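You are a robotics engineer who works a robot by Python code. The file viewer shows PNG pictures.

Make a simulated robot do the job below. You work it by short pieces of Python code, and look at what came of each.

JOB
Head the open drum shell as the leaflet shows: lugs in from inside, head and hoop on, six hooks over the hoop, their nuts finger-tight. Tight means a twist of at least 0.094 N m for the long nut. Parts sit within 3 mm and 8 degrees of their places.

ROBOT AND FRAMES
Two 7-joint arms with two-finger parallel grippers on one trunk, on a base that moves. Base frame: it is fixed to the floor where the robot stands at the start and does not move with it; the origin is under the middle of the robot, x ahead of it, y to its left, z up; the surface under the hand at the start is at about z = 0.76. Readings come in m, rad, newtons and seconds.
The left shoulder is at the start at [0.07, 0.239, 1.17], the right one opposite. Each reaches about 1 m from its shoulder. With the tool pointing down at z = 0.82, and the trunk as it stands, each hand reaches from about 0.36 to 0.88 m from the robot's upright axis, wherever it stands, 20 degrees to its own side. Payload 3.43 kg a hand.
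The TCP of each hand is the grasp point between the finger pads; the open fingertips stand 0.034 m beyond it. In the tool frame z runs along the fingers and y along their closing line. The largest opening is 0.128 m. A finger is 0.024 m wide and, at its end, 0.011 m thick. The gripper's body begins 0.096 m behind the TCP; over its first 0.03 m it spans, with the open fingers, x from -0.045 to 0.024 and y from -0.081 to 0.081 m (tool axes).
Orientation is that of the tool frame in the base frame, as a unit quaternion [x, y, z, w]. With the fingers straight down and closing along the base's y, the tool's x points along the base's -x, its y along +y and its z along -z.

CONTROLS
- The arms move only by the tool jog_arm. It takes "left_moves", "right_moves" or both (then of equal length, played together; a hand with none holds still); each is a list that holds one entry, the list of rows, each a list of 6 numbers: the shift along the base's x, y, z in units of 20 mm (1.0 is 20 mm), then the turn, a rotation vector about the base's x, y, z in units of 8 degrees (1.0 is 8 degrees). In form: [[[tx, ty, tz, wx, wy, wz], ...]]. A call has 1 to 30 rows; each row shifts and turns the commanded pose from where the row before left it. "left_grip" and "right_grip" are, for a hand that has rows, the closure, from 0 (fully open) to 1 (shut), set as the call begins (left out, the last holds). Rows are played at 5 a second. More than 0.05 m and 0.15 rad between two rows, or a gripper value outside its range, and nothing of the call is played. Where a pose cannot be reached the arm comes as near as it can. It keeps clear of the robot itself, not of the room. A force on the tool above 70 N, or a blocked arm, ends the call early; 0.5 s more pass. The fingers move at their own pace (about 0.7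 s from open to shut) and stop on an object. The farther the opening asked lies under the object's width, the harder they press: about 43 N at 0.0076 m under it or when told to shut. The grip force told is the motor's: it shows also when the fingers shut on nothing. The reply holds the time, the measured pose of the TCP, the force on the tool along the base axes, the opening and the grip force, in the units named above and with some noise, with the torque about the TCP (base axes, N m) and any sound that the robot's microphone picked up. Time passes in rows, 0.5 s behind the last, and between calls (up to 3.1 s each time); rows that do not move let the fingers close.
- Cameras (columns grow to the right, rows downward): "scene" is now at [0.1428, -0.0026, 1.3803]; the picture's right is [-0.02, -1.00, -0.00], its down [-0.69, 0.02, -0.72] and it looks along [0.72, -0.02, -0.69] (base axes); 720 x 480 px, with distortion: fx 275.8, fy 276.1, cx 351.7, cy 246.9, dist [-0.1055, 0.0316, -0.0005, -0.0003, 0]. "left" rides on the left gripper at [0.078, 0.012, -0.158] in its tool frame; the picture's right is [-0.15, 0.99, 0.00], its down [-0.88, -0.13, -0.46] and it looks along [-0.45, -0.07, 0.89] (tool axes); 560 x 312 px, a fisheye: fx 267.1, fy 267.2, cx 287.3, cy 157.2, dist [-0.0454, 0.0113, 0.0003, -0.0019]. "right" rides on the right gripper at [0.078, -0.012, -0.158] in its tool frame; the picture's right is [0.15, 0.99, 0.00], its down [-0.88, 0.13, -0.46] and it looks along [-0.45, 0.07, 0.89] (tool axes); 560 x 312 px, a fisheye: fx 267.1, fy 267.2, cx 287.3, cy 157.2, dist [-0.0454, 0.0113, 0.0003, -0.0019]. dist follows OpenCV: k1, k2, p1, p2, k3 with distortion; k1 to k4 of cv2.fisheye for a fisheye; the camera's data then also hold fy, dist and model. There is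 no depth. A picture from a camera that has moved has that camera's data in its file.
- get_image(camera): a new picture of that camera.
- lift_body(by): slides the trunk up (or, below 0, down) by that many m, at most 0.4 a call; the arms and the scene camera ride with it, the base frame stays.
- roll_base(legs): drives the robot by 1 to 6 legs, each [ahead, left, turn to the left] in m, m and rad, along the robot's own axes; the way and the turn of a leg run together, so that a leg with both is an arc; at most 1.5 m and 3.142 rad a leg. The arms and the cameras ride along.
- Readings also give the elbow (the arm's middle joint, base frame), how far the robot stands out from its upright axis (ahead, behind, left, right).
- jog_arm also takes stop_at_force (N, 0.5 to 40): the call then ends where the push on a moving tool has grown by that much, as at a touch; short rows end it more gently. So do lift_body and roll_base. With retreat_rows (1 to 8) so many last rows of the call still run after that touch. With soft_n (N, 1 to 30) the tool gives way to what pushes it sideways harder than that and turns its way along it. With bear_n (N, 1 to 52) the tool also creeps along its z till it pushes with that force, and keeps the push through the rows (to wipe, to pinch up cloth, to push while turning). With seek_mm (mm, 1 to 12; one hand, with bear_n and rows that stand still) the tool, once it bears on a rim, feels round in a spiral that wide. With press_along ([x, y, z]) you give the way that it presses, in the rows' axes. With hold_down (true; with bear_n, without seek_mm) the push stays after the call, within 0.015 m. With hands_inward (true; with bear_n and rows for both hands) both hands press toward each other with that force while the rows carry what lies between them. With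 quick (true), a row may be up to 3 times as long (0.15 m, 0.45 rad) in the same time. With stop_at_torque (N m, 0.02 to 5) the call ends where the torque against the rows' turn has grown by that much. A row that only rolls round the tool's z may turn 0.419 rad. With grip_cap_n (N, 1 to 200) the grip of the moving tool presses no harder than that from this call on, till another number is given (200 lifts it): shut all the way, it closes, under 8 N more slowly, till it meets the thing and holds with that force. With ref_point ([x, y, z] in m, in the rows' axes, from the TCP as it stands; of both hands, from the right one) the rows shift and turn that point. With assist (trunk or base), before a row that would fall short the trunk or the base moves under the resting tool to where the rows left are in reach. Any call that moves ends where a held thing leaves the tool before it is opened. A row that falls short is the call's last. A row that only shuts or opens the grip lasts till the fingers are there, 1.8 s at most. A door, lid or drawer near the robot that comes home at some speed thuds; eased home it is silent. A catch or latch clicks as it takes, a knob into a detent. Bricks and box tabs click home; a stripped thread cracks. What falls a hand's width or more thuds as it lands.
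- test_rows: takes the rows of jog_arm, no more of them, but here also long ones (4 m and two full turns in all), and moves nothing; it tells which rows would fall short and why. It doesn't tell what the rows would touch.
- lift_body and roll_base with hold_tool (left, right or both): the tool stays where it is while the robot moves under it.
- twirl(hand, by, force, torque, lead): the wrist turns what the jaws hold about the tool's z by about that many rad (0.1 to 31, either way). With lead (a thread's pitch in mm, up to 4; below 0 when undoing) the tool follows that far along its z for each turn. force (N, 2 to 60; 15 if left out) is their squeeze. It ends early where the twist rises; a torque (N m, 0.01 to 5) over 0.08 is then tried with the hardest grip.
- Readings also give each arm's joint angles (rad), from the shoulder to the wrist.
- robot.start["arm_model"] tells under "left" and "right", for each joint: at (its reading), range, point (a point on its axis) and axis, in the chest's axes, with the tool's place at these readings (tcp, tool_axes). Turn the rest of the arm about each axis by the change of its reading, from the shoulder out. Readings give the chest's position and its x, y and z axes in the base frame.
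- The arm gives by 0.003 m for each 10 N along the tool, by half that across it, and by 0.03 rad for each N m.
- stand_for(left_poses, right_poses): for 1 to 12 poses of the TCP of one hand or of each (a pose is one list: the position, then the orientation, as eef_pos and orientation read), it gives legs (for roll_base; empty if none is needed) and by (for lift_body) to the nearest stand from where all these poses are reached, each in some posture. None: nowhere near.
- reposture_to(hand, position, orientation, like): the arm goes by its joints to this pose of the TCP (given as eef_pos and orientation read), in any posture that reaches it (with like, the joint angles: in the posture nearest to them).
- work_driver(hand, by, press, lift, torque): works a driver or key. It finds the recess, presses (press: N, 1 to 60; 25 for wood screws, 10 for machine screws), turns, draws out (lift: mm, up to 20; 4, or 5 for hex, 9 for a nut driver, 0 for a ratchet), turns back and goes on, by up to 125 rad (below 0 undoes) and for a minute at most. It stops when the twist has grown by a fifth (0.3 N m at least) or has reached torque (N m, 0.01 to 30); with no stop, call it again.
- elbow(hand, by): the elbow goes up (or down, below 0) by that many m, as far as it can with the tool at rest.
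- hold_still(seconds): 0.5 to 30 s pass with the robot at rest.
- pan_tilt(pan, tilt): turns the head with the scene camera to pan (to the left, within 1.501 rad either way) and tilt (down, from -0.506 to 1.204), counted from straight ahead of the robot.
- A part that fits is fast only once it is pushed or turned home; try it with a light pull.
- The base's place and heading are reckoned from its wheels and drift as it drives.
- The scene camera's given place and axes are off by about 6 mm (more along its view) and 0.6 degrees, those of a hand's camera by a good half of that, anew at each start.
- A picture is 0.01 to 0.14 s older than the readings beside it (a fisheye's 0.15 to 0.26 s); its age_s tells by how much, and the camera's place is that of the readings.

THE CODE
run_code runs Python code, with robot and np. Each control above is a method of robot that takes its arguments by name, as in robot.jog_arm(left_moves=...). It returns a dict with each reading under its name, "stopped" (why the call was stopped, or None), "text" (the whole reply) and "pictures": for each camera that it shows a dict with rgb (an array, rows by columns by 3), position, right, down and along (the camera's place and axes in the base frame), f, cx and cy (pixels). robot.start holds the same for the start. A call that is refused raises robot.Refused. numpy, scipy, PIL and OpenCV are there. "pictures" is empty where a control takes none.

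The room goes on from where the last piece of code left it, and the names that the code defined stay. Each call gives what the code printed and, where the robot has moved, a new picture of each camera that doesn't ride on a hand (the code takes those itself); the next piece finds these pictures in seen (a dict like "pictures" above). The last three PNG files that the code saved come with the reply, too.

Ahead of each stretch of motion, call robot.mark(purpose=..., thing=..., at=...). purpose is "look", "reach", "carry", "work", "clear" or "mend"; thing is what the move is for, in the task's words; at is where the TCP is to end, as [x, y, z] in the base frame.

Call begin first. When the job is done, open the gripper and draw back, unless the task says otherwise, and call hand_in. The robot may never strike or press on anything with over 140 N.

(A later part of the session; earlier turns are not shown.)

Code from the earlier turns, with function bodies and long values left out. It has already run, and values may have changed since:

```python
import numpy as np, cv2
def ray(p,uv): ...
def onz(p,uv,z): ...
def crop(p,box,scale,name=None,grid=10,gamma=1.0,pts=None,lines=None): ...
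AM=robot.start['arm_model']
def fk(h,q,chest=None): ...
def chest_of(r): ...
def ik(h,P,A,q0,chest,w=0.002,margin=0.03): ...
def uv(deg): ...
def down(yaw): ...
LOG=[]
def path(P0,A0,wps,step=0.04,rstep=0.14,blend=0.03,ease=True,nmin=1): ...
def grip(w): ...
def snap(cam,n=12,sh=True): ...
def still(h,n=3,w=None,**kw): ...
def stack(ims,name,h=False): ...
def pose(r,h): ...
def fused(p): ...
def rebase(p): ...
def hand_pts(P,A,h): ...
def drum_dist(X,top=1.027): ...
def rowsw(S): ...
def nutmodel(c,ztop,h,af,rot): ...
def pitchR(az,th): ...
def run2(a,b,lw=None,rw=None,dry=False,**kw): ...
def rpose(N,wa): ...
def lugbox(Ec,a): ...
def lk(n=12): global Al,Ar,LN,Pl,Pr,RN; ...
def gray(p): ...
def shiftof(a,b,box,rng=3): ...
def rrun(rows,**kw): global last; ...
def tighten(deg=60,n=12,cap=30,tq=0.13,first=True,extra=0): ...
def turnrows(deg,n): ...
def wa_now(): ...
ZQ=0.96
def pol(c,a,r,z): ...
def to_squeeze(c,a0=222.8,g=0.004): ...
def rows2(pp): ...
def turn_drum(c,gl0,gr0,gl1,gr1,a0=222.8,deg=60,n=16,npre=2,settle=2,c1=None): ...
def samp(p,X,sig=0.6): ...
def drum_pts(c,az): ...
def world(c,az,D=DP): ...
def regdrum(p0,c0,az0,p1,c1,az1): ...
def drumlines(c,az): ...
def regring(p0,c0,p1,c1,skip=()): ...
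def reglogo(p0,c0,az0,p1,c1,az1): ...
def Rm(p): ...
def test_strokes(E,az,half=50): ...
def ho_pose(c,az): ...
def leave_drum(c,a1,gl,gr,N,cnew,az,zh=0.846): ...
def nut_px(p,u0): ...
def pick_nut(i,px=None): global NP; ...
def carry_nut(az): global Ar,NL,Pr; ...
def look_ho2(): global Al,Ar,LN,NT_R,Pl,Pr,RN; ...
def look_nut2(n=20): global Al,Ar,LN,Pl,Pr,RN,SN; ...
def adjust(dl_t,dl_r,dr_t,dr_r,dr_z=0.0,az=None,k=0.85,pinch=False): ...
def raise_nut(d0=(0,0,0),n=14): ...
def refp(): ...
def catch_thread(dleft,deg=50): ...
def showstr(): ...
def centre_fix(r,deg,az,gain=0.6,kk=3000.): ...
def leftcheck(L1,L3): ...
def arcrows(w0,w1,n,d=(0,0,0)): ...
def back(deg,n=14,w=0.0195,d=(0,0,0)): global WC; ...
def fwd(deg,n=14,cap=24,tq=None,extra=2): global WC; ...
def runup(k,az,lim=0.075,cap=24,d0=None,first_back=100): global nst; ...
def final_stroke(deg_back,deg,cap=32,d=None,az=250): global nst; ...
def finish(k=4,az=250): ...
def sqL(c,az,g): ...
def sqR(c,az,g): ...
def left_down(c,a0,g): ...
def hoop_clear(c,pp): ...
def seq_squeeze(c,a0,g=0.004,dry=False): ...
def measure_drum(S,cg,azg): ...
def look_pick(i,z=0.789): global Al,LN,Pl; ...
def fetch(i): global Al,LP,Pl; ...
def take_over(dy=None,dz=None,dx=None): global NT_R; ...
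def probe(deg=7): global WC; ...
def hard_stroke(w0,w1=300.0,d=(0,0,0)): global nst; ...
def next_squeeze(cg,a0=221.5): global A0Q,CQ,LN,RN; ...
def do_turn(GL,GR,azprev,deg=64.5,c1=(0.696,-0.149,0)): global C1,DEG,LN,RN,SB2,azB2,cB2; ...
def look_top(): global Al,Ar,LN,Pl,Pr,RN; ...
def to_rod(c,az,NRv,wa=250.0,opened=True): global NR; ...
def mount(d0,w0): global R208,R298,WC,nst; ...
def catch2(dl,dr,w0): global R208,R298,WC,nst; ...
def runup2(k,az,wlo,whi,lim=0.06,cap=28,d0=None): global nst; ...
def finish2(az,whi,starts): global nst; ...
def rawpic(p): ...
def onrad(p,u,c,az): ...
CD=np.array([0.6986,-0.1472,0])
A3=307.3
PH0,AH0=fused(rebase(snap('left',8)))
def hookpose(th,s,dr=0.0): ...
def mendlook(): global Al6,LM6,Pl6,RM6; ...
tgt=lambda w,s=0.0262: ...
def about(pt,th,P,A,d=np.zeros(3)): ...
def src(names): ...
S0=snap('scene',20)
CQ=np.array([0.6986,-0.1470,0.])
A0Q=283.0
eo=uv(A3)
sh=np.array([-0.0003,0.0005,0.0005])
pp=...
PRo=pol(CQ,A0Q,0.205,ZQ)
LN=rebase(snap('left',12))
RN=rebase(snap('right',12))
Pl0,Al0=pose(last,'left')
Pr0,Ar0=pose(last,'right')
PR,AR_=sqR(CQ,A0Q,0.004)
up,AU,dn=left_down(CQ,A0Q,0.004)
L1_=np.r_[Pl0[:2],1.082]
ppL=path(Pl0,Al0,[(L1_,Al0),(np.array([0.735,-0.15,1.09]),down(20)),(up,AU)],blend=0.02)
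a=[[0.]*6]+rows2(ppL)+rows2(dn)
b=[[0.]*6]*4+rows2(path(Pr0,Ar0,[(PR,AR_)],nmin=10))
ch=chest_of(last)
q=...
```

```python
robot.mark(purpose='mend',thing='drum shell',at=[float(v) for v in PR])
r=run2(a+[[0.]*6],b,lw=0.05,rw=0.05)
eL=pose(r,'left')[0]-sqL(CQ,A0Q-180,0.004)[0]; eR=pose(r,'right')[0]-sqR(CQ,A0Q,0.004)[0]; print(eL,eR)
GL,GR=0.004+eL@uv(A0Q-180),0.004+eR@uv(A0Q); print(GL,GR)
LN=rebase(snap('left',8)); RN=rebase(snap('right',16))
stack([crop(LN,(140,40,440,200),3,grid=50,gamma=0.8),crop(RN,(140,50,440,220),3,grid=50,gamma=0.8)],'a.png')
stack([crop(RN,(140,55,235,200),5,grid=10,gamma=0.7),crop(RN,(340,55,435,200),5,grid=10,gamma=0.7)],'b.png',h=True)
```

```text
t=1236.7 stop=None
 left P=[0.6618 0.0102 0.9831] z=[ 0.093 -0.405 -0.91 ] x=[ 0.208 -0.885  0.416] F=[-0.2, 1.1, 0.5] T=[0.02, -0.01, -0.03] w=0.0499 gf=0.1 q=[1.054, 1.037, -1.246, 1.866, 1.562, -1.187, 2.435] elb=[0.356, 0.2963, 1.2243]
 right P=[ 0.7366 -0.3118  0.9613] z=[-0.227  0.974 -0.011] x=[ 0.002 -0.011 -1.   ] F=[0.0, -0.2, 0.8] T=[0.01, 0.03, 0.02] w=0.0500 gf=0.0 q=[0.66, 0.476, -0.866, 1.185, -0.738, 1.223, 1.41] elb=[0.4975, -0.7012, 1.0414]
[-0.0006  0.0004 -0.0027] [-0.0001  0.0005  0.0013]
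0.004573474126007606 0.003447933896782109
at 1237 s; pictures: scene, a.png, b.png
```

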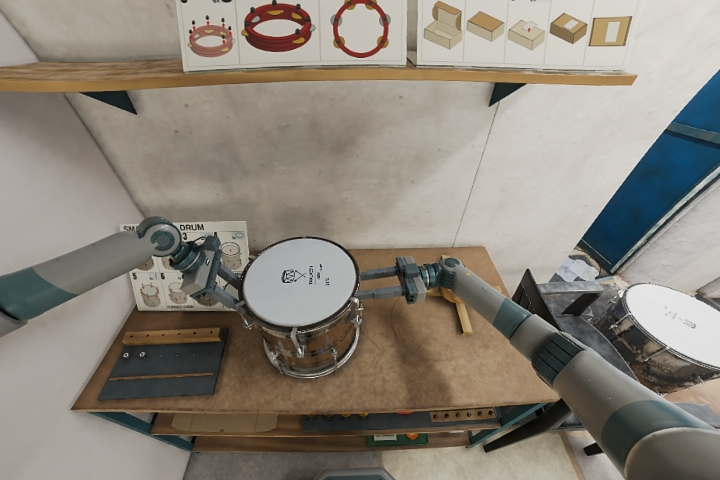

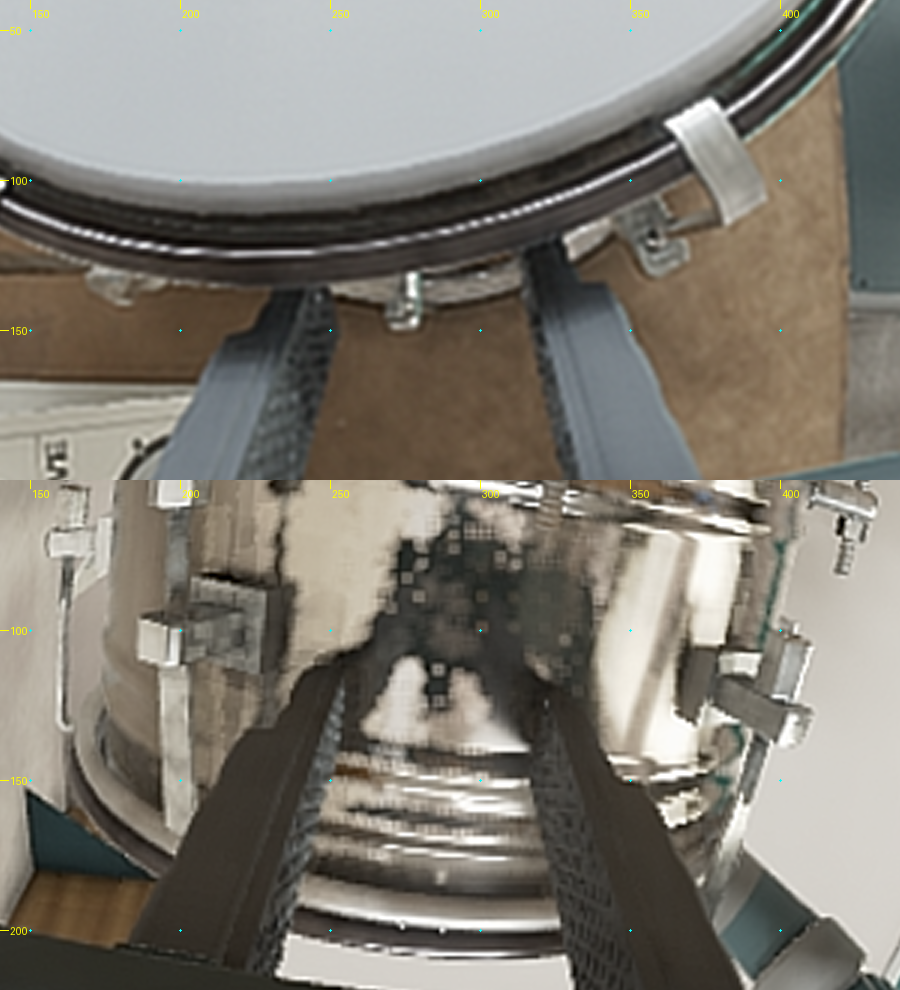

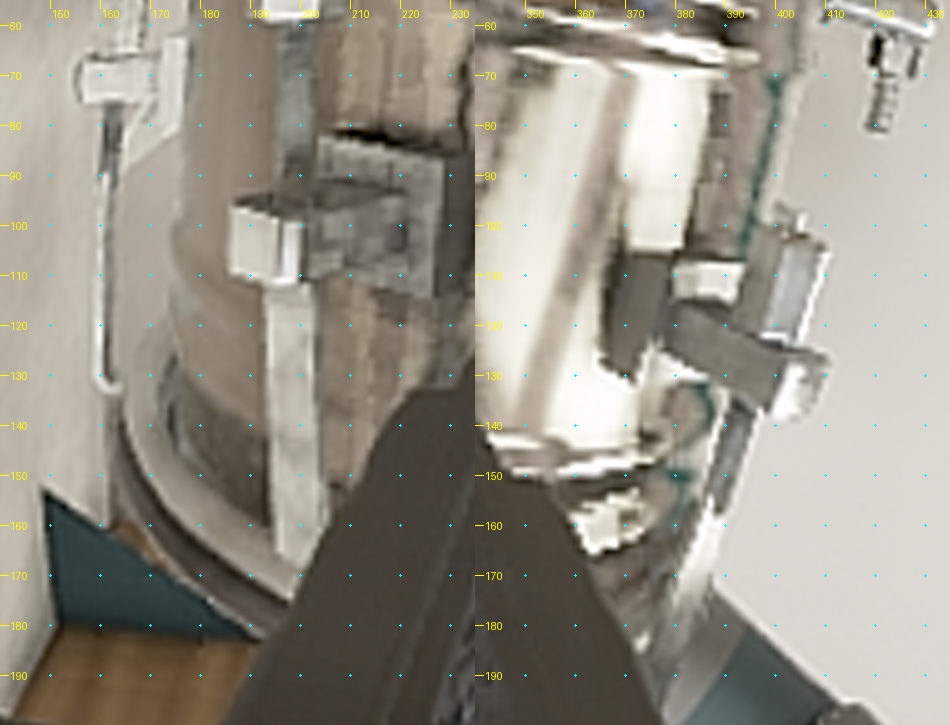

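```python
C1=np.array([0.698,-0.148,0.]); DEG=-63.0
robot.mark(purpose='mend',thing='drum shell',at=[float(v) for v in sqR(C1,A0Q+DEG,0)[0]])
r=turn_drum(CQ,GL,GR,-0.007,-0.008,a0=A0Q,deg=DEG,n=16,npre=4,c1=C1)
SB2=snap('scene',24); RN=rebase(snap('right',16)); LN=rebase(snap('left',8))
cB2,azB2=measure_drum(SB2,CQ,187+DEG+3)
stack([crop(RN,(160,55,235,200),5,grid=10,gamma=0.7,lines=drumlines(cB2,azB2)),crop(RN,(340,80,415,225),5,grid=10,gamma=0.7,lines=drumlines(cB2,azB2))],'a.png',h=True)
crop(SB2,(220,215,390,390),5,name='b.png',grid=20,gamma=0.8)
```

```text
t=1241.3 stop=None
 left P=[ 0.8172 -0.0429  0.9882] z=[-0.308 -0.245 -0.919] x=[-0.713 -0.581  0.393] F=[16.2, 20.2, 0.6] T=[0.58, -0.41, -0.76] w=0.0507 gf=2.6 q=[1.304, 0.384, -1.328, 0.836, 1.634, -1.723, 1.026] elb=[0.5568, 0.094, 1.2393]
 right P=[ 0.57   -0.2587  0.9588] z=[ 0.757  0.654 -0.007] x=[-0.006 -0.004 -1.   ] F=[-17.3, -20.3, -0.9] T=[0.15, -0.1, 0.48] w=0.0494 gf=0.0 q=[0.059, 0.503, -1.087, 2.133, -1.079, -0.574, 1.323] elb=[0.2801, -0.7313, 0.95]
mid [ 0.6936 -0.1508  0.9735] half 0.1647 squeeze L 25.4 R 26.4 sum [-1.1 -0.1 -0.3] {'left_mean force': [17.15, 20.46, 0.39], 'right_mean force': [-17.41, -19.49, -0.44]}
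drum [ 0.6879 -0.1373  0.    ] 0.98 logo [ 0.6874 -0.1391  0.    ] az 136.1 0.941
at 1241 s; pictures: scene, a.png, b.png
```

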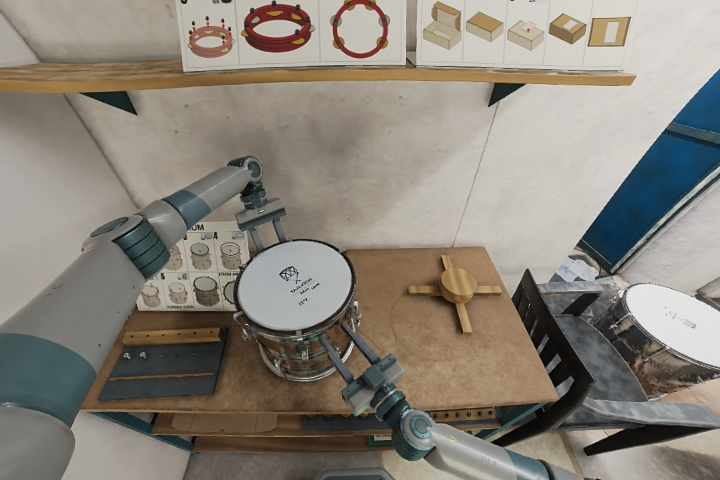

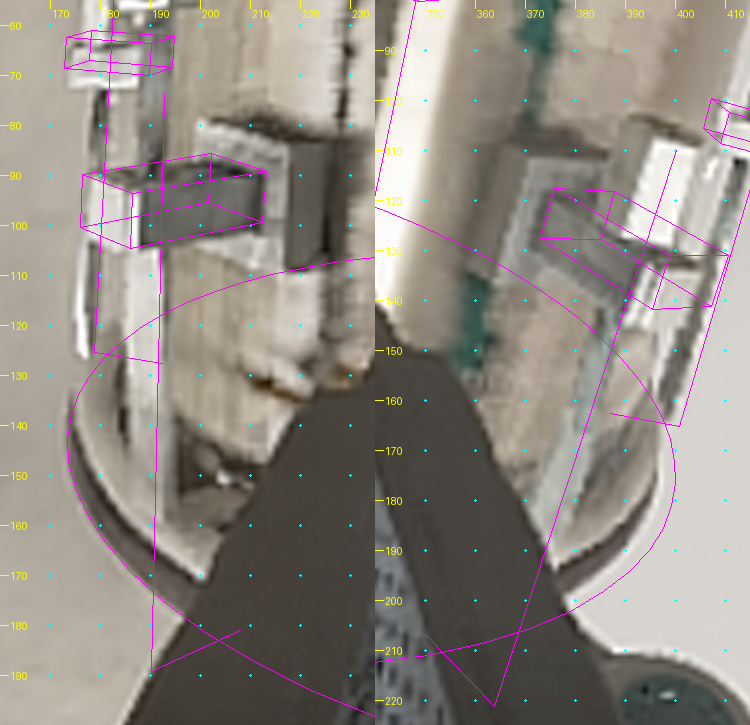

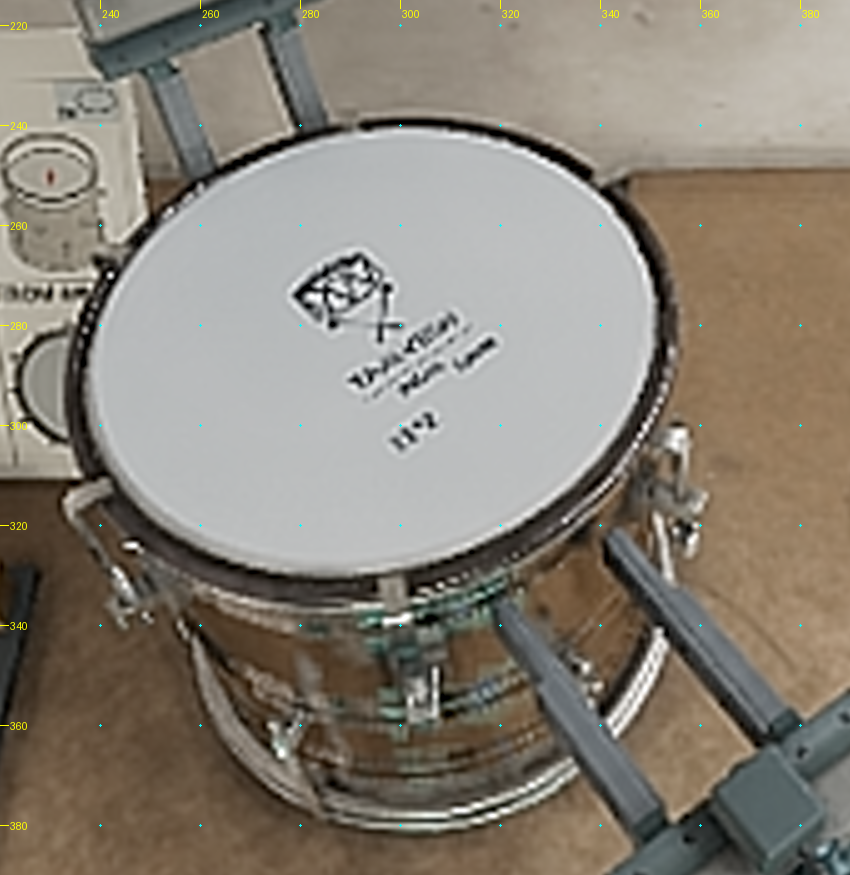

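```python
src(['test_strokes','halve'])
CD=cB2.copy(); AZ3=azB2+120+1.3; print(CD,AZ3)
def hoop_clear2(c,pp,w=0.05):
    out=[]
    for P,A in pp:
        pts=np.array([P+A@[x,y,s] for s in np.linspace(-0.096,0.034,40) for x in(-0.012,0.012) for y in(-w/2-0.011,-w/2,w/2,w/2+0.011)]); rr=np.hypot(*(pts-c)[:,:2].T)
        out.append(np.min(np.hypot(np.maximum(rr-0.1495,0),np.maximum(np.abs(pts[:,2]-1.021)-0.008,0))))
    return np.round(out,4)
a1=A0Q+DEG
PL,AL=sqL(C1,a1-180,-0.007); PR,AR_=sqR(C1,a1,-0.008)
upL=pol(C1,a1-180,0.192,1.092); AU=pitchR(a1-180,102)
AH3=down(AZ3-180); HOV=pol(CD,AZ3,0.168,1.052)
ppL=path(PL,AL,[(PL+0.018*uv(a1-180),AL),(upL,AU),(np.r_[HOV[:2],1.09],AH3),(HOV,AH3)],blend=0.015,step=0.035)
print(hoop_clear2(CD,ppL))
NR=np.array([-0.0222,0,0.0262]); WA=254.5
NT=pol(CD,AZ3,0.1555,0.914); PE,AE=rpose(NT,WA)
ppR=path(PR,AR_,[(PR+0.055*uv(a1),AR_),(PE-0.05*AE[:,2]+[0,0,0.01],AE),(PE-0.022*AE[:,2],AE)],blend=0.02,nmin=len(ppL))
a=rows2(ppL); b=rows2(ppR); print(len(a),len(b)); run2(a,b,dry=True)
for whi in (298,304,308):
    pp=[ppR[0],ppR[len(ppR)//3],ppR[2*len(ppR)//3],ppR[-1]]+[rpose(NT,w) for w in (WA,228,200,228,255,280,292,whi)]+[rpose(NT+[0,0,0.022],w) for w in (whi,280,255,228,200)]
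    print(whi,robot.test_rows(right_moves=[rows2(pp)])['text'])
AZ=AZ3
for w in (194,197,200,203):
    P,A=rpose(NT,w); print(w,drum_dist(hand_pts(P,A,'right')).min(), drum_dist(np.array([P+A@[x,y,s] for x in(-.012,.012) for y in(-.0207,.0207) for s in np.linspace(-0.09,0.034,20)])).min())
```

```text
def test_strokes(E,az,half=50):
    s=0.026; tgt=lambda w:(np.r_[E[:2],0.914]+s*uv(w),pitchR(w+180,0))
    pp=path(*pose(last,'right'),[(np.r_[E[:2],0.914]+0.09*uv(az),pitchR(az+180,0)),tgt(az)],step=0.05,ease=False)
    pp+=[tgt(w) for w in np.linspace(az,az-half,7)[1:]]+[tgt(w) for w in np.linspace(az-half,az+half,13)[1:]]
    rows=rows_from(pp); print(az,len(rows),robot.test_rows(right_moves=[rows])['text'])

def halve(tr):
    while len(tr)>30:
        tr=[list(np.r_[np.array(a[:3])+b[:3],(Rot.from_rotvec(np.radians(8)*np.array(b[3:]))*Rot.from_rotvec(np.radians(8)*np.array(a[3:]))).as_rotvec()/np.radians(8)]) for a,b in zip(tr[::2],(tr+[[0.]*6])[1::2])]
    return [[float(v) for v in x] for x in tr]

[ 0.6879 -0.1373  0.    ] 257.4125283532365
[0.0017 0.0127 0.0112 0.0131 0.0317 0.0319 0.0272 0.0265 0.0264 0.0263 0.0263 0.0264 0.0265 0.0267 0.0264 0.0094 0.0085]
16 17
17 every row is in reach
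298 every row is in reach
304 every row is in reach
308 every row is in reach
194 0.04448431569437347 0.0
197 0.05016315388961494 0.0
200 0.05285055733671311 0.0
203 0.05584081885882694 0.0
at 1241 s; pictures: scene
```

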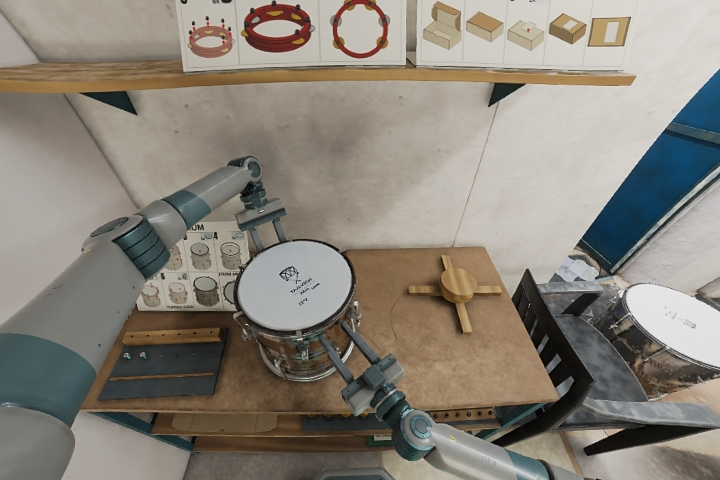

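```python
robot.mark(purpose='mend',thing='hook',at=[float(v) for v in HOV])
r=run2(a+[[0.]*6]*2,b+[[0.]*6])
LN=rebase(snap('left',20)); RN=rebase(snap('right',20)); SN=snap('scene',20); Pl,Al=fused(LN); Pr,Ar=fused(RN); print(Pl,Pr)
c_,az_=measure_drum(SN,CD,136)
nm=nutmodel(NT,NT[2],0.017,0.013,WA+90)
hk=[[pol(CD,AZ3,0.145,1.003),pol(CD,AZ3,0.162,1.003),pol(CD,AZ3,0.158,0.945)]]
stack([crop(LN,(230,60,340,190),6,grid=10,gamma=0.7,lines=hk),crop(RN,(245,100,330,230),6,grid=10,gamma=0.7,lines=nm+lugbox(pol(CD,AZ3,0.1582,0),AZ3))],'b.png',h=True)
crop(SN,(220,215,390,390),5,name='a.png',grid=20,gamma=0.8)
```

```text
t=1246.0 stop=None
 left P=[ 0.651  -0.3006  1.052 ] z=[-0.002  0.009 -1.   ] x=[-0.221 -0.975 -0.008] F=[0.4, 0.0, 0.5] T=[0.0, -0.01, -0.05] w=0.0501 gf=0.0 q=[1.382, 0.232, -1.473, 1.834, 1.403, -1.677, 2.833] elb=[0.5872, 0.0288, 1.2626]
 right P=[ 0.6413 -0.337   0.8914] z=[ 0.272  0.962 -0.007] x=[-0.002 -0.007 -1.   ] F=[-0.9, 0.7, -0.1] T=[0.01, -0.04, -0.01] w=0.0499 gf=0.0 q=[0.937, 0.752, -1.99, 1.681, -2.119, -0.703, 3.002] elb=[0.5108, -0.7994, 1.1299]
[ 0.6508 -0.3006  1.0519] [ 0.6414 -0.3367  0.8916]
drum [ 0.6891 -0.1369  0.    ] 0.82 logo [ 0.6882 -0.139   0.    ] az 135.4 0.738
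at 1246 s; pictures: scene, b.png, a.png
```

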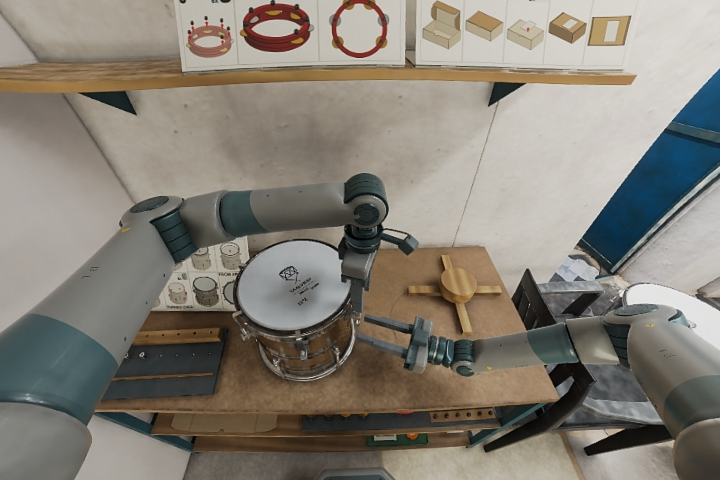

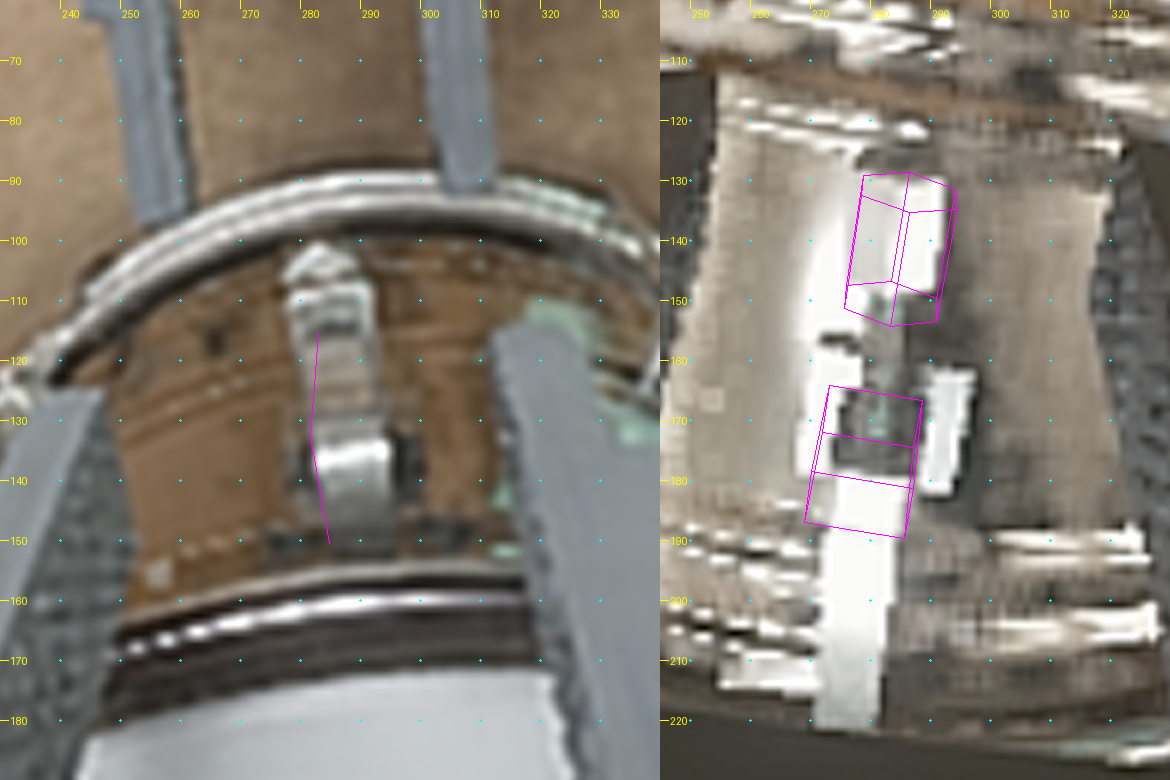

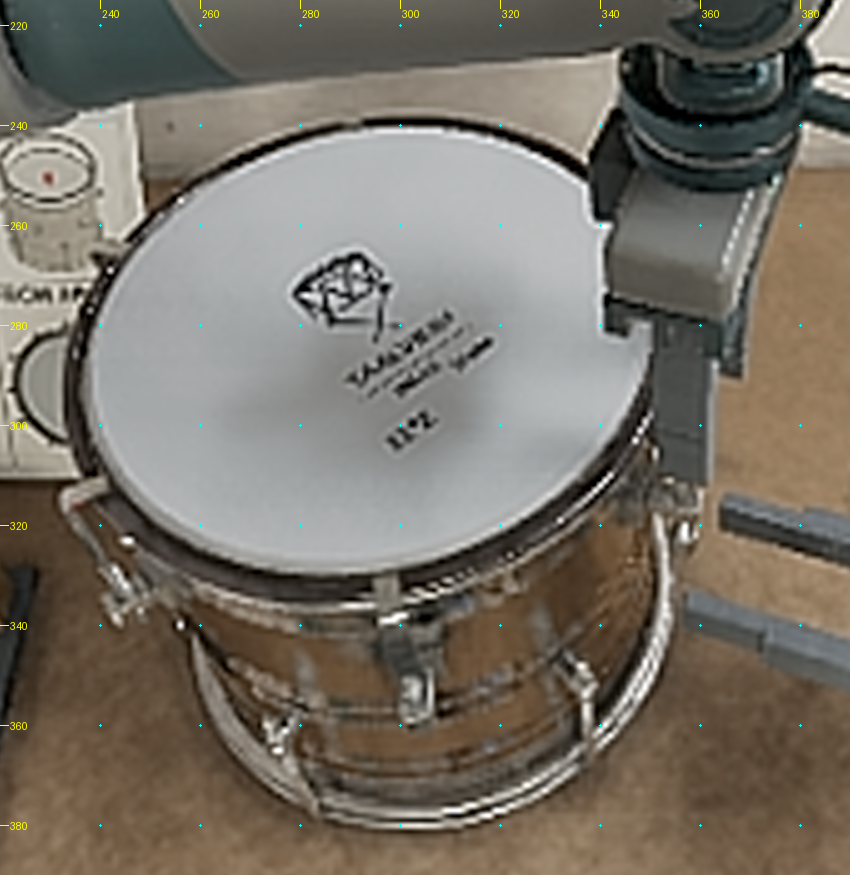

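```python
def rt(X,c=None,az=None):
    c=CD if c is None else c; az=AZ3 if az is None else az
    X=np.array(X).ravel(); d=X-c; return 'r %.4f t %.4f z %.4f'%(d[:2]@uv(az)[:2],d[:2]@uv(az+90)[:2],X[2])
for nm_,u,z in [('hoop outer',(289,154),1.016),('hoop top',(289,160.5),1.024),('bend',(288.5,134),1.002),('claw tip',(289.5,150),1.003),('lug outer',(285,107.5),0.944),('nut outer',(283,100.5),0.914)]:
    print(nm_,rt(onz(LN,np.array(u,float),z)))
print('left',rt(Pl),'right',rt(Pr))
for nm_,u,z in [('nut bottom near corner',(284.5,129.5),0.897),('lug near bottom edge',(280,178.5),0.936)]:
    print(nm_,rt(onz(RN,np.array(u,float),z)))
for r_ in LOG[::-1]:
    P,A=pose(r_,'right')
    if 1100<r_['clock']<1150: print('%.1f'%r_['clock'],'wa %.0f'%(np.degrees(np.arctan2(-A[1,2],-A[0,2]))%360),P,r_['right_joint angles'],r_['right_elbow'])
pp=[pose(last,'right')]+[rpose(NT,w) for w in (WA,228,204,228,255,280,292,308,280,255,228,204,230,257)]+[rpose(NT+[0,0,0.022],w) for w in (257,230,204,230,255,280,308,280,255,228,204)]
print(robot.test_rows(right_moves=[rows2(pp)])['text'])
```

```text
hoop outer r 0.1477 t -0.0039 z 1.0160
hoop top r 0.1459 t -0.0036 z 1.0240
bend r 0.1596 t -0.0054 z 1.0020
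claw tip r 0.1450 t -0.0041 z 1.0030
lug outer r 0.1661 t -0.0033 z 0.9440
nut outer r 0.1660 t -0.0009 z 0.9140
left r 0.1675 t -0.0007 z 1.0519 right r 0.2047 t -0.0020 z 0.8916
nut bottom near corner r 0.1505 t 0.0021 z 0.8970
lug near bottom edge r 0.1649 t -0.0009 z 0.9360
1149.1 wa 297 [ 0.65   -0.3174  0.915 ] [0.538, 0.407, -0.759, 1.175, -0.908, 1.492, 1.384] [0.4661, -0.6805, 1.0042]
1145.6 wa 238 [ 0.6221 -0.3154  0.9137] [-0.072, 0.482, -0.578, 1.906, -1.194, 0.257, 1.543] [0.2431, -0.7359, 0.946]
1142.6 wa 298 [ 0.6491 -0.315   0.9146] [0.536, 0.401, -0.752, 1.173, -0.913, 1.501, 1.389] [0.4659, -0.6772, 1.004]
1138.9 wa 222 [ 0.6179 -0.3109  0.9147] [-0.087, 0.478, -0.754, 1.983, -1.243, -0.206, 1.517] [0.2311, -0.7329, 0.9457]
1135.7 wa 298 [ 0.649  -0.3163  0.9156] [0.553, 0.414, -0.799, 1.166, -0.874, 1.487, 1.368] [0.4707, -0.6808, 1.0074]
1130.9 wa 194 [ 0.611  -0.2977  0.9161] [-0.246, 0.14, -0.703, 1.946, -1.473, -0.576, 1.381] [0.1491, -0.6016, 0.9149]
1127.0 wa 298 [ 0.6496 -0.3156  0.9137] [0.557, 0.422, -0.81, 1.175, -0.869, 1.475, 1.368] [0.4699, -0.6874, 1.0094]
1123.0 wa 194 [ 0.6106 -0.2987  0.9141] [-0.262, 0.122, -0.682, 1.946, -1.477, -0.55, 1.374] [0.1413, -0.596, 0.9176]
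1119.1 wa 298 [ 0.6504 -0.3171  0.9143] [0.564, 0.424, -0.822, 1.168, -0.859, 1.475, 1.356] [0.4719, -0.6825, 1.0092]
1115.2 wa 194 [ 0.6108 -0.2978  0.9139] [-0.271, 0.115, -0.67, 1.943, -1.503, -0.534, 1.389] [0.1378, -0.5926, 0.9186]
1111.2 wa 298 [ 0.6487 -0.317   0.9147] [0.564, 0.426, -0.826, 1.169, -0.857, 1.471, 1.36] [0.4729, -0.6866, 1.0127]
1107.0 wa 194 [ 0.6122 -0.2993  0.9146] [-0.276, 0.105, -0.66, 1.946, -1.487, -0.52, 1.37] [0.1355, -0.5898, 0.9187]
1103.1 wa 298 [ 0.6484 -0.3172  0.9138] [0.562, 0.424, -0.824, 1.168, -0.855, 1.473, 1.36] [0.4714, -0.6867, 1.0137]
right hand would fall short: row 6, 7, 8, 9, 10, 20, 21, 22, 23 (row 6: joint 3, 7 at its end (1 is at the shoulder); short by 0.009 m and 0.297 rad; another posture of the arm reaches the last pose; with assist the robot looks for a place from which the rows are in reach)
at 1246 s; pictures: scene
```

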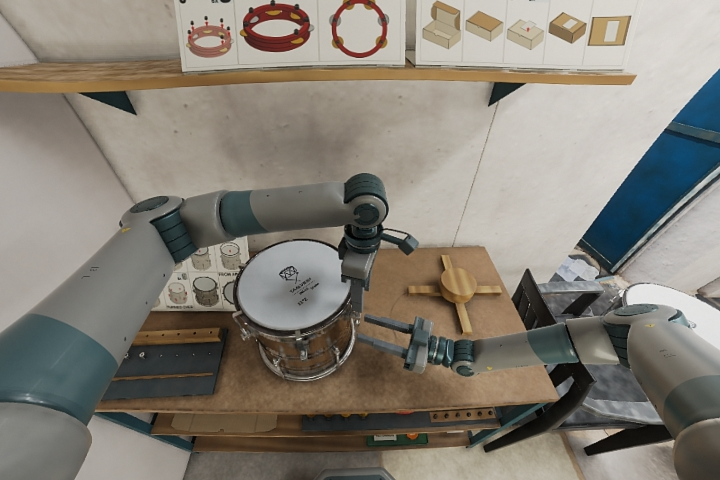

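```python
def tri2(p1,u1,p2,u2):
    o1=np.array(p1['position']); o2=np.array(p2['position']); d1=np.array(ray(p1,np.array(u1,float))).ravel()[-3:]; d2=np.array(ray(p2,np.array(u2,float))).ravel()[-3:]
    s=np.linalg.lstsq(np.c_[d1,-d2],o2-o1,rcond=None)[0]; X1=o1+s[0]*d1; X2=o2+s[1]*d2; return X1,X2
for nm_,u1,u2 in [('nut outer top corner',(283,100.8),(284,149)),('lug outer (top edge L / bottom edge R)',(285,107.5),(280,178.5))]:
    X1,X2=tri2(LN,u1,RN,u2); print(nm_,rt(X1),'|',rt(X2))
Lq=dict(LN); Lq['position']=np.array(LN['position'])+[0,0,1.0385-Pl[2]]
print('reference: TCP',rt(Pl),'lug edge',rt(onz(Lq,np.array([282,110.]),0.944)),'bend',rt(onz(Lq,np.array([280.5,154.]),1.027)))
stack([crop(LN,(265,90,310,165),12,grid=5,gamma=1.0),crop(RN,(262,118,307,193),12,grid=5,gamma=1.6)],'b.png',h=True)
```

```text
nut outer top corner r 0.1642 t -0.0005 z 0.9085 | r 0.1642 t -0.0002 z 0.9085
lug outer (top edge L / bottom edge R) r 0.1639 t -0.0029 z 0.9365 | r 0.1640 t -0.0009 z 0.9366
reference: TCP r 0.1675 t -0.0007 z 1.0519 lug edge r 0.1680 t -0.0006 z 0.9440 bend r 0.1608 t 0.0005 z 1.0270
at 1246 s; pictures: b.png
```

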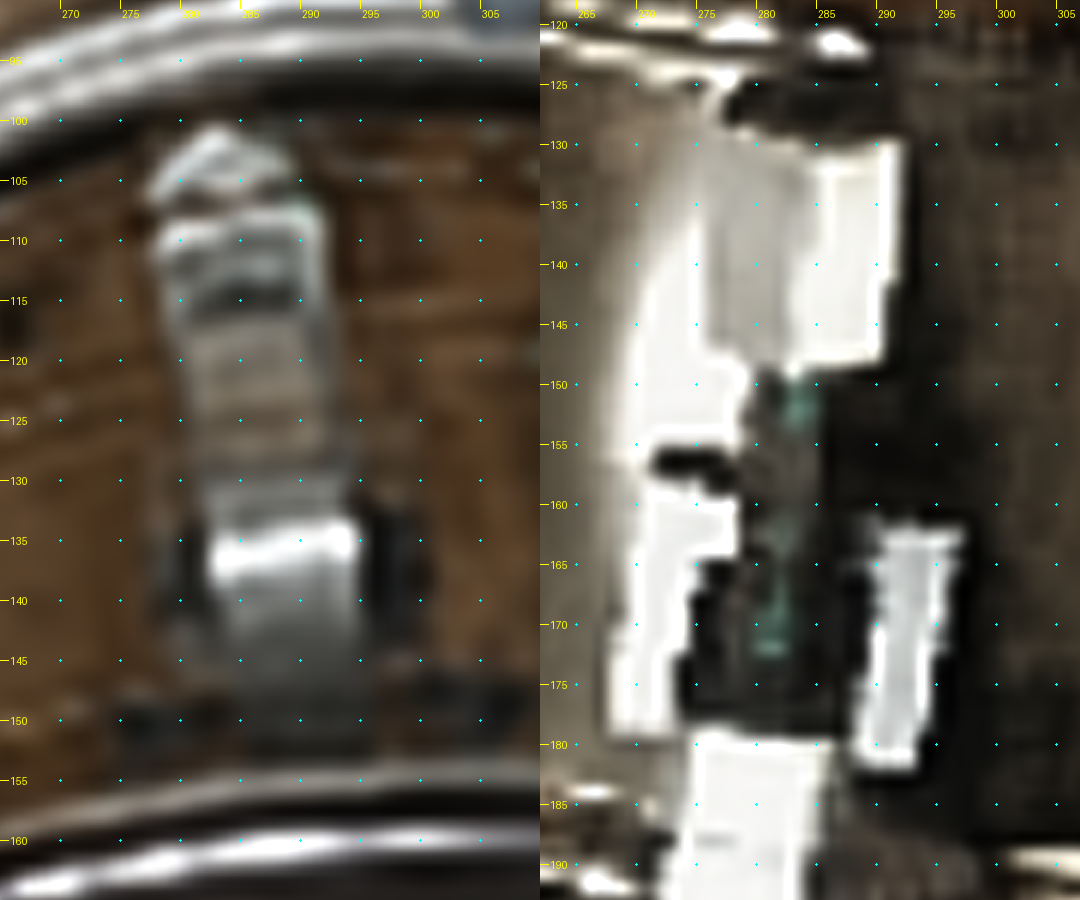

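```python
def rtz(r_,t_,z_,c=None,az=None):
    c=CD if c is None else c; az=AZ3 if az is None else az
    return np.r_[c[:2],z_]+r_*uv(az)+t_*uv(az+90)
PP=rtz(0.1658,-0.0036,1.0185); AH3=down(AZ3-180-1.0)
NT=rtz(0.1556,-0.0009,0.910+0.0222); PE,AE=rpose(NT,WA)
a=rows2(path(Pl,Al,[(np.r_[PP[:2],1.04],AH3),(PP,AH3)],blend=0.005,step=0.008))+[[0.]*6]
b=rows2(path(Pr,Ar,[(PE-0.012*AE[:,2],AE),(PE,AE)],blend=0.005,step=0.008))+[[0.]*6]
robot.mark(purpose='mend',thing='hook',at=[float(v) for v in PP])
r=run2(a,b,lw=0.026,rw=0.023)
assert not r['stopped'] and np.linalg.norm(r['left_ft_force'])<3 and np.linalg.norm(r['right_ft_force'])<3
r=still('left',2,w=0.0,grip_cap_n=30)
LN=rebase(snap('left',20)); RN=rebase(snap('right',20)); Pl,Al=fused(LN); Pr,Ar=fused(RN); print(rt(Pl),rt(Pr+Ar@[0,0,NR[2]]))
nm=nutmodel(Pr+Ar@[0,0,NR[2]],0.909,0.017,0.013,WA+90)
stack([crop(LN,(250,80,320,180),8,grid=10,gamma=0.8),crop(RN,(255,110,320,210),8,grid=5,gamma=1.0,lines=nm)],'b.png',h=True)
```

```text
t=1247.5 stop=None
 left P=[ 0.6477 -0.2969  1.0186] z=[ 0.004  0.001 -1.   ] x=[-0.232 -0.973 -0.002] F=[0.0, 0.5, 0.2] T=[0.02, 0.0, -0.01] w=0.0256 gf=0.0 q=[1.332, 0.244, -1.503, 1.84, 1.34, -1.641, 2.817] elb=[0.5788, 0.0329, 1.2413]
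 right P=[ 0.6466 -0.3134  0.9116] z=[ 0.261  0.965 -0.002] x=[ 0.005 -0.004 -1.   ] F=[0.3, -0.4, -0.1] T=[0.0, 0.02, -0.02] w=0.0230 gf=0.0 q=[0.956, 0.735, -1.962, 1.719, -2.08, -0.649, 2.972] elb=[0.5192, -0.7909, 1.1315]
t=1248.7 stop=None
 left P=[ 0.6482 -0.2973  1.0188] z=[ 0.002 -0.003 -1.   ] x=[-0.232 -0.973  0.002] F=[0.4, 0.7, -0.2] T=[0.04, 0.01, 0.0] w=0.0093 gf=27.7 q=[1.332, 0.244, -1.501, 1.838, 1.342, -1.639, 2.813] elb=[0.5788, 0.0329, 1.2413]
r 0.1648 t -0.0041 z 1.0191 r 0.1544 t -0.0006 z 0.9112
at 1249 s; pictures: scene, b.png
```

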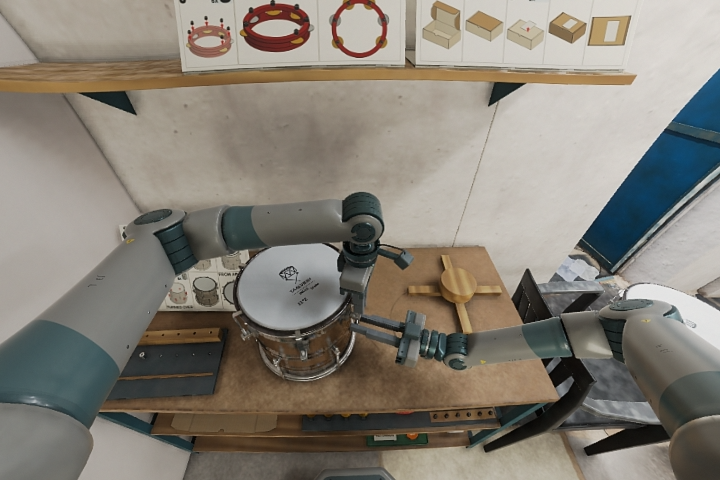

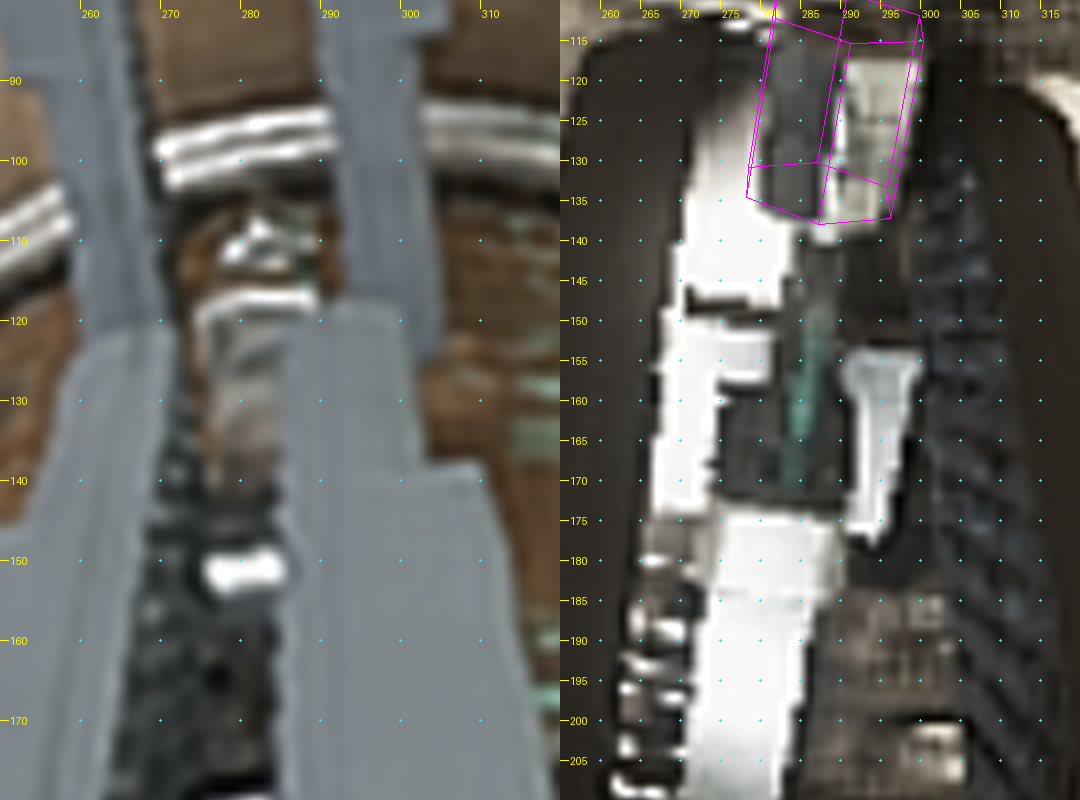

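```python
X1,X2=tri2(LN,(282,107.7),RN,(287.7,140.2)); print(rt(X1),rt(X2))
WC=254.5
robot.mark(purpose='mend',thing='long nut',at=[float(v) for v in rpose(NT,205)[0]])
r=rrun(rowsw([0.0011*uv(WA)])+[[0.]*6]+arcrows(WC,205,8)+[[0.]*6]*2,right_grip=1.0,grip_cap_n=32,stop_at_torque=0.35)
WC=wa_now() if r['stopped'] else 205.0
print(r['right_joint angles'],r['right_elbow'],r['right_ft_torque'])
lk()
```

```text
r 0.1641 t -0.0026 z 0.9095 r 0.1641 t -0.0014 z 0.9096
t=1251.3 wa 205.2 nut [ 0.6523 -0.2901  0.9321] w 0.0122 gf 26 twist 0.024 F [-0.43, -1.23, -0.21] leftF [0.73, 0.64, 1.36] leftTz -0.02 q6 -1.13  
[0.412, 0.539, -1.525, 1.95, -1.194, -1.131, 1.71] [0.3989, -0.7293, 0.9876] [0.08, 0.0, 0.0]
at 1251 s; pictures: scene, b.png
```

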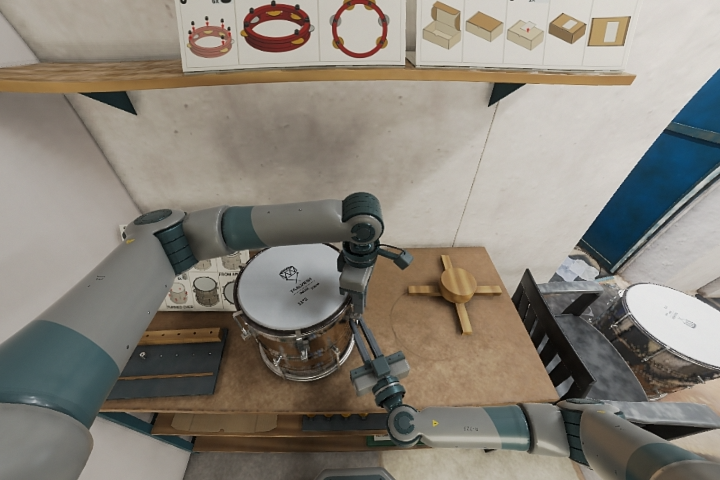

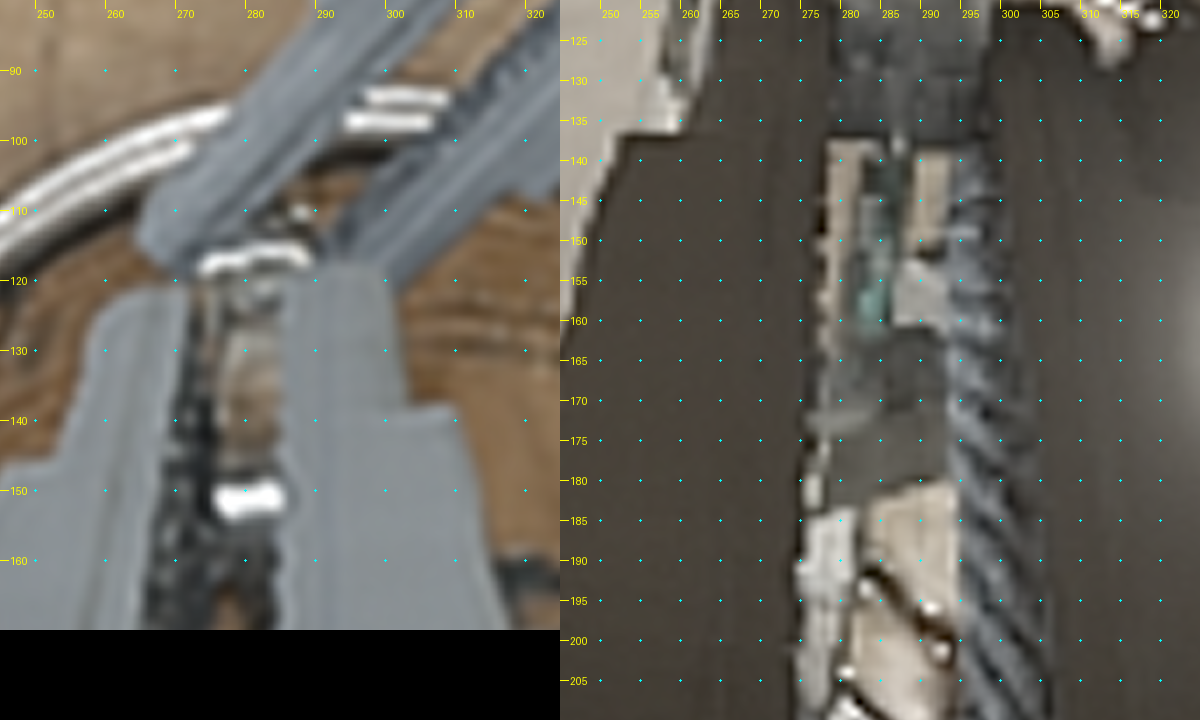

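```python
rows=[[0.]*6]+arcrows(WC,308,15)
print(robot.test_rows(right_moves=[rows])['text'])
ch=chest_of(last); q=np.array(last['right_joint angles']); print(AM['right'].keys() if isinstance(AM['right'],dict) else type(AM['right']))
print(AM['right'])
```

```text
every row is in reach
dict_keys(['at', 'range', 'point', 'axis', 'slides', 'tcp', 'tool_axes'])
{'at': [1.88269, 0.57317, -1.45403, 1.96681, -1.21807, 1.72613, -1.70449], 'range': [[-1.15192, 2.96706], [-0.40143, 2.56563], [-2.56563, 2.56563], [0.03491, 2.51327], [-2.86234, 2.86234], [-2.00713, 2.00713], [-3.00197, 3.00197]], 'point': [[0.0648, -0.1627, 0.0007], [0.0648, -0.2389, 0.0008], [0.1674, -0.3086, 0.0344], [0.4224, -0.4439, 0.1219], [0.4665, -0.3443, 0.15], [0.4965, -0.1201, 0.1856], [0.4969, -0.1202, 0.1306]], 'axis': [[0.0, -1.0, 0.0005], [0.3111, -0.0005, -0.9504], [0.7985, -0.5422, 0.2616], [-0.369, -0.0974, 0.9243], [0.1308, 0.9792, 0.1554], [-0.991, 0.1336, -0.0079], [0.0079, -0.0004, -1.0]], 'slides': [False, False, False, False, False, False, False], 'tcp': [0.4983, -0.1202, -0.0504], 'tool_axes': [[-1.0, 0.0004, -0.0079], [0.0004, 1.0, -0.0004], [0.0079, -0.0004, -1.0]]}
at 1251 s; pictures: scene
```

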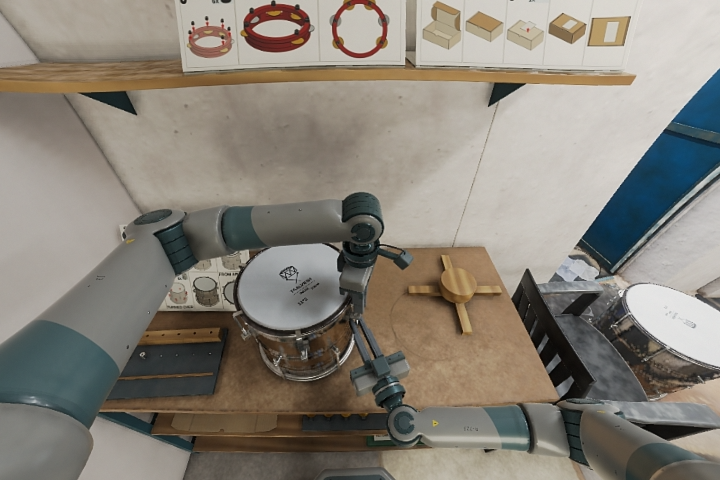

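```python
rows=[[0.]*6]+arcrows(WC,308,15)
r=rrun(rows[:10],right_grip=grip(0.0195)); print(r['right_joint angles'],r['right_elbow'])
t=robot.test_rows(right_moves=[rows[10:]])['text']; print(t)
if r['right_joint angles'][5]>0 and 'every row' in t and not r['stopped']:
    r=rrun(rows[10:]); WC=308.0; print(r['right_joint angles'],r['right_elbow'])
    lk()
```

```text
t=1255.5 wa 267.7 nut [ 0.6517 -0.2895  0.9331] w 0.0192 gf 0 twist -0.002 F [0.3, 0.1, -0.4] leftF [0.7, 0.7, 0.2] leftTz 0.02 q6 0.92  
[0.223, 0.489, -0.586, 1.567, -0.988, 0.92, 1.478] [0.3531, -0.7264, 0.9676]
every row is in reach
t=1257.3 wa 308.2 nut [ 0.6523 -0.2893  0.9331] w 0.0192 gf 0 twist 0.038 F [0.4, 0.0, 0.3] leftF [-0.7, 0.3, 0.3] leftTz 0.02 q6 1.75  
[0.7, 0.281, -0.831, 0.855, -0.927, 1.751, 1.281] [0.517, -0.6201, 1.0316]
at 1257 s; pictures: scene, b.png
```

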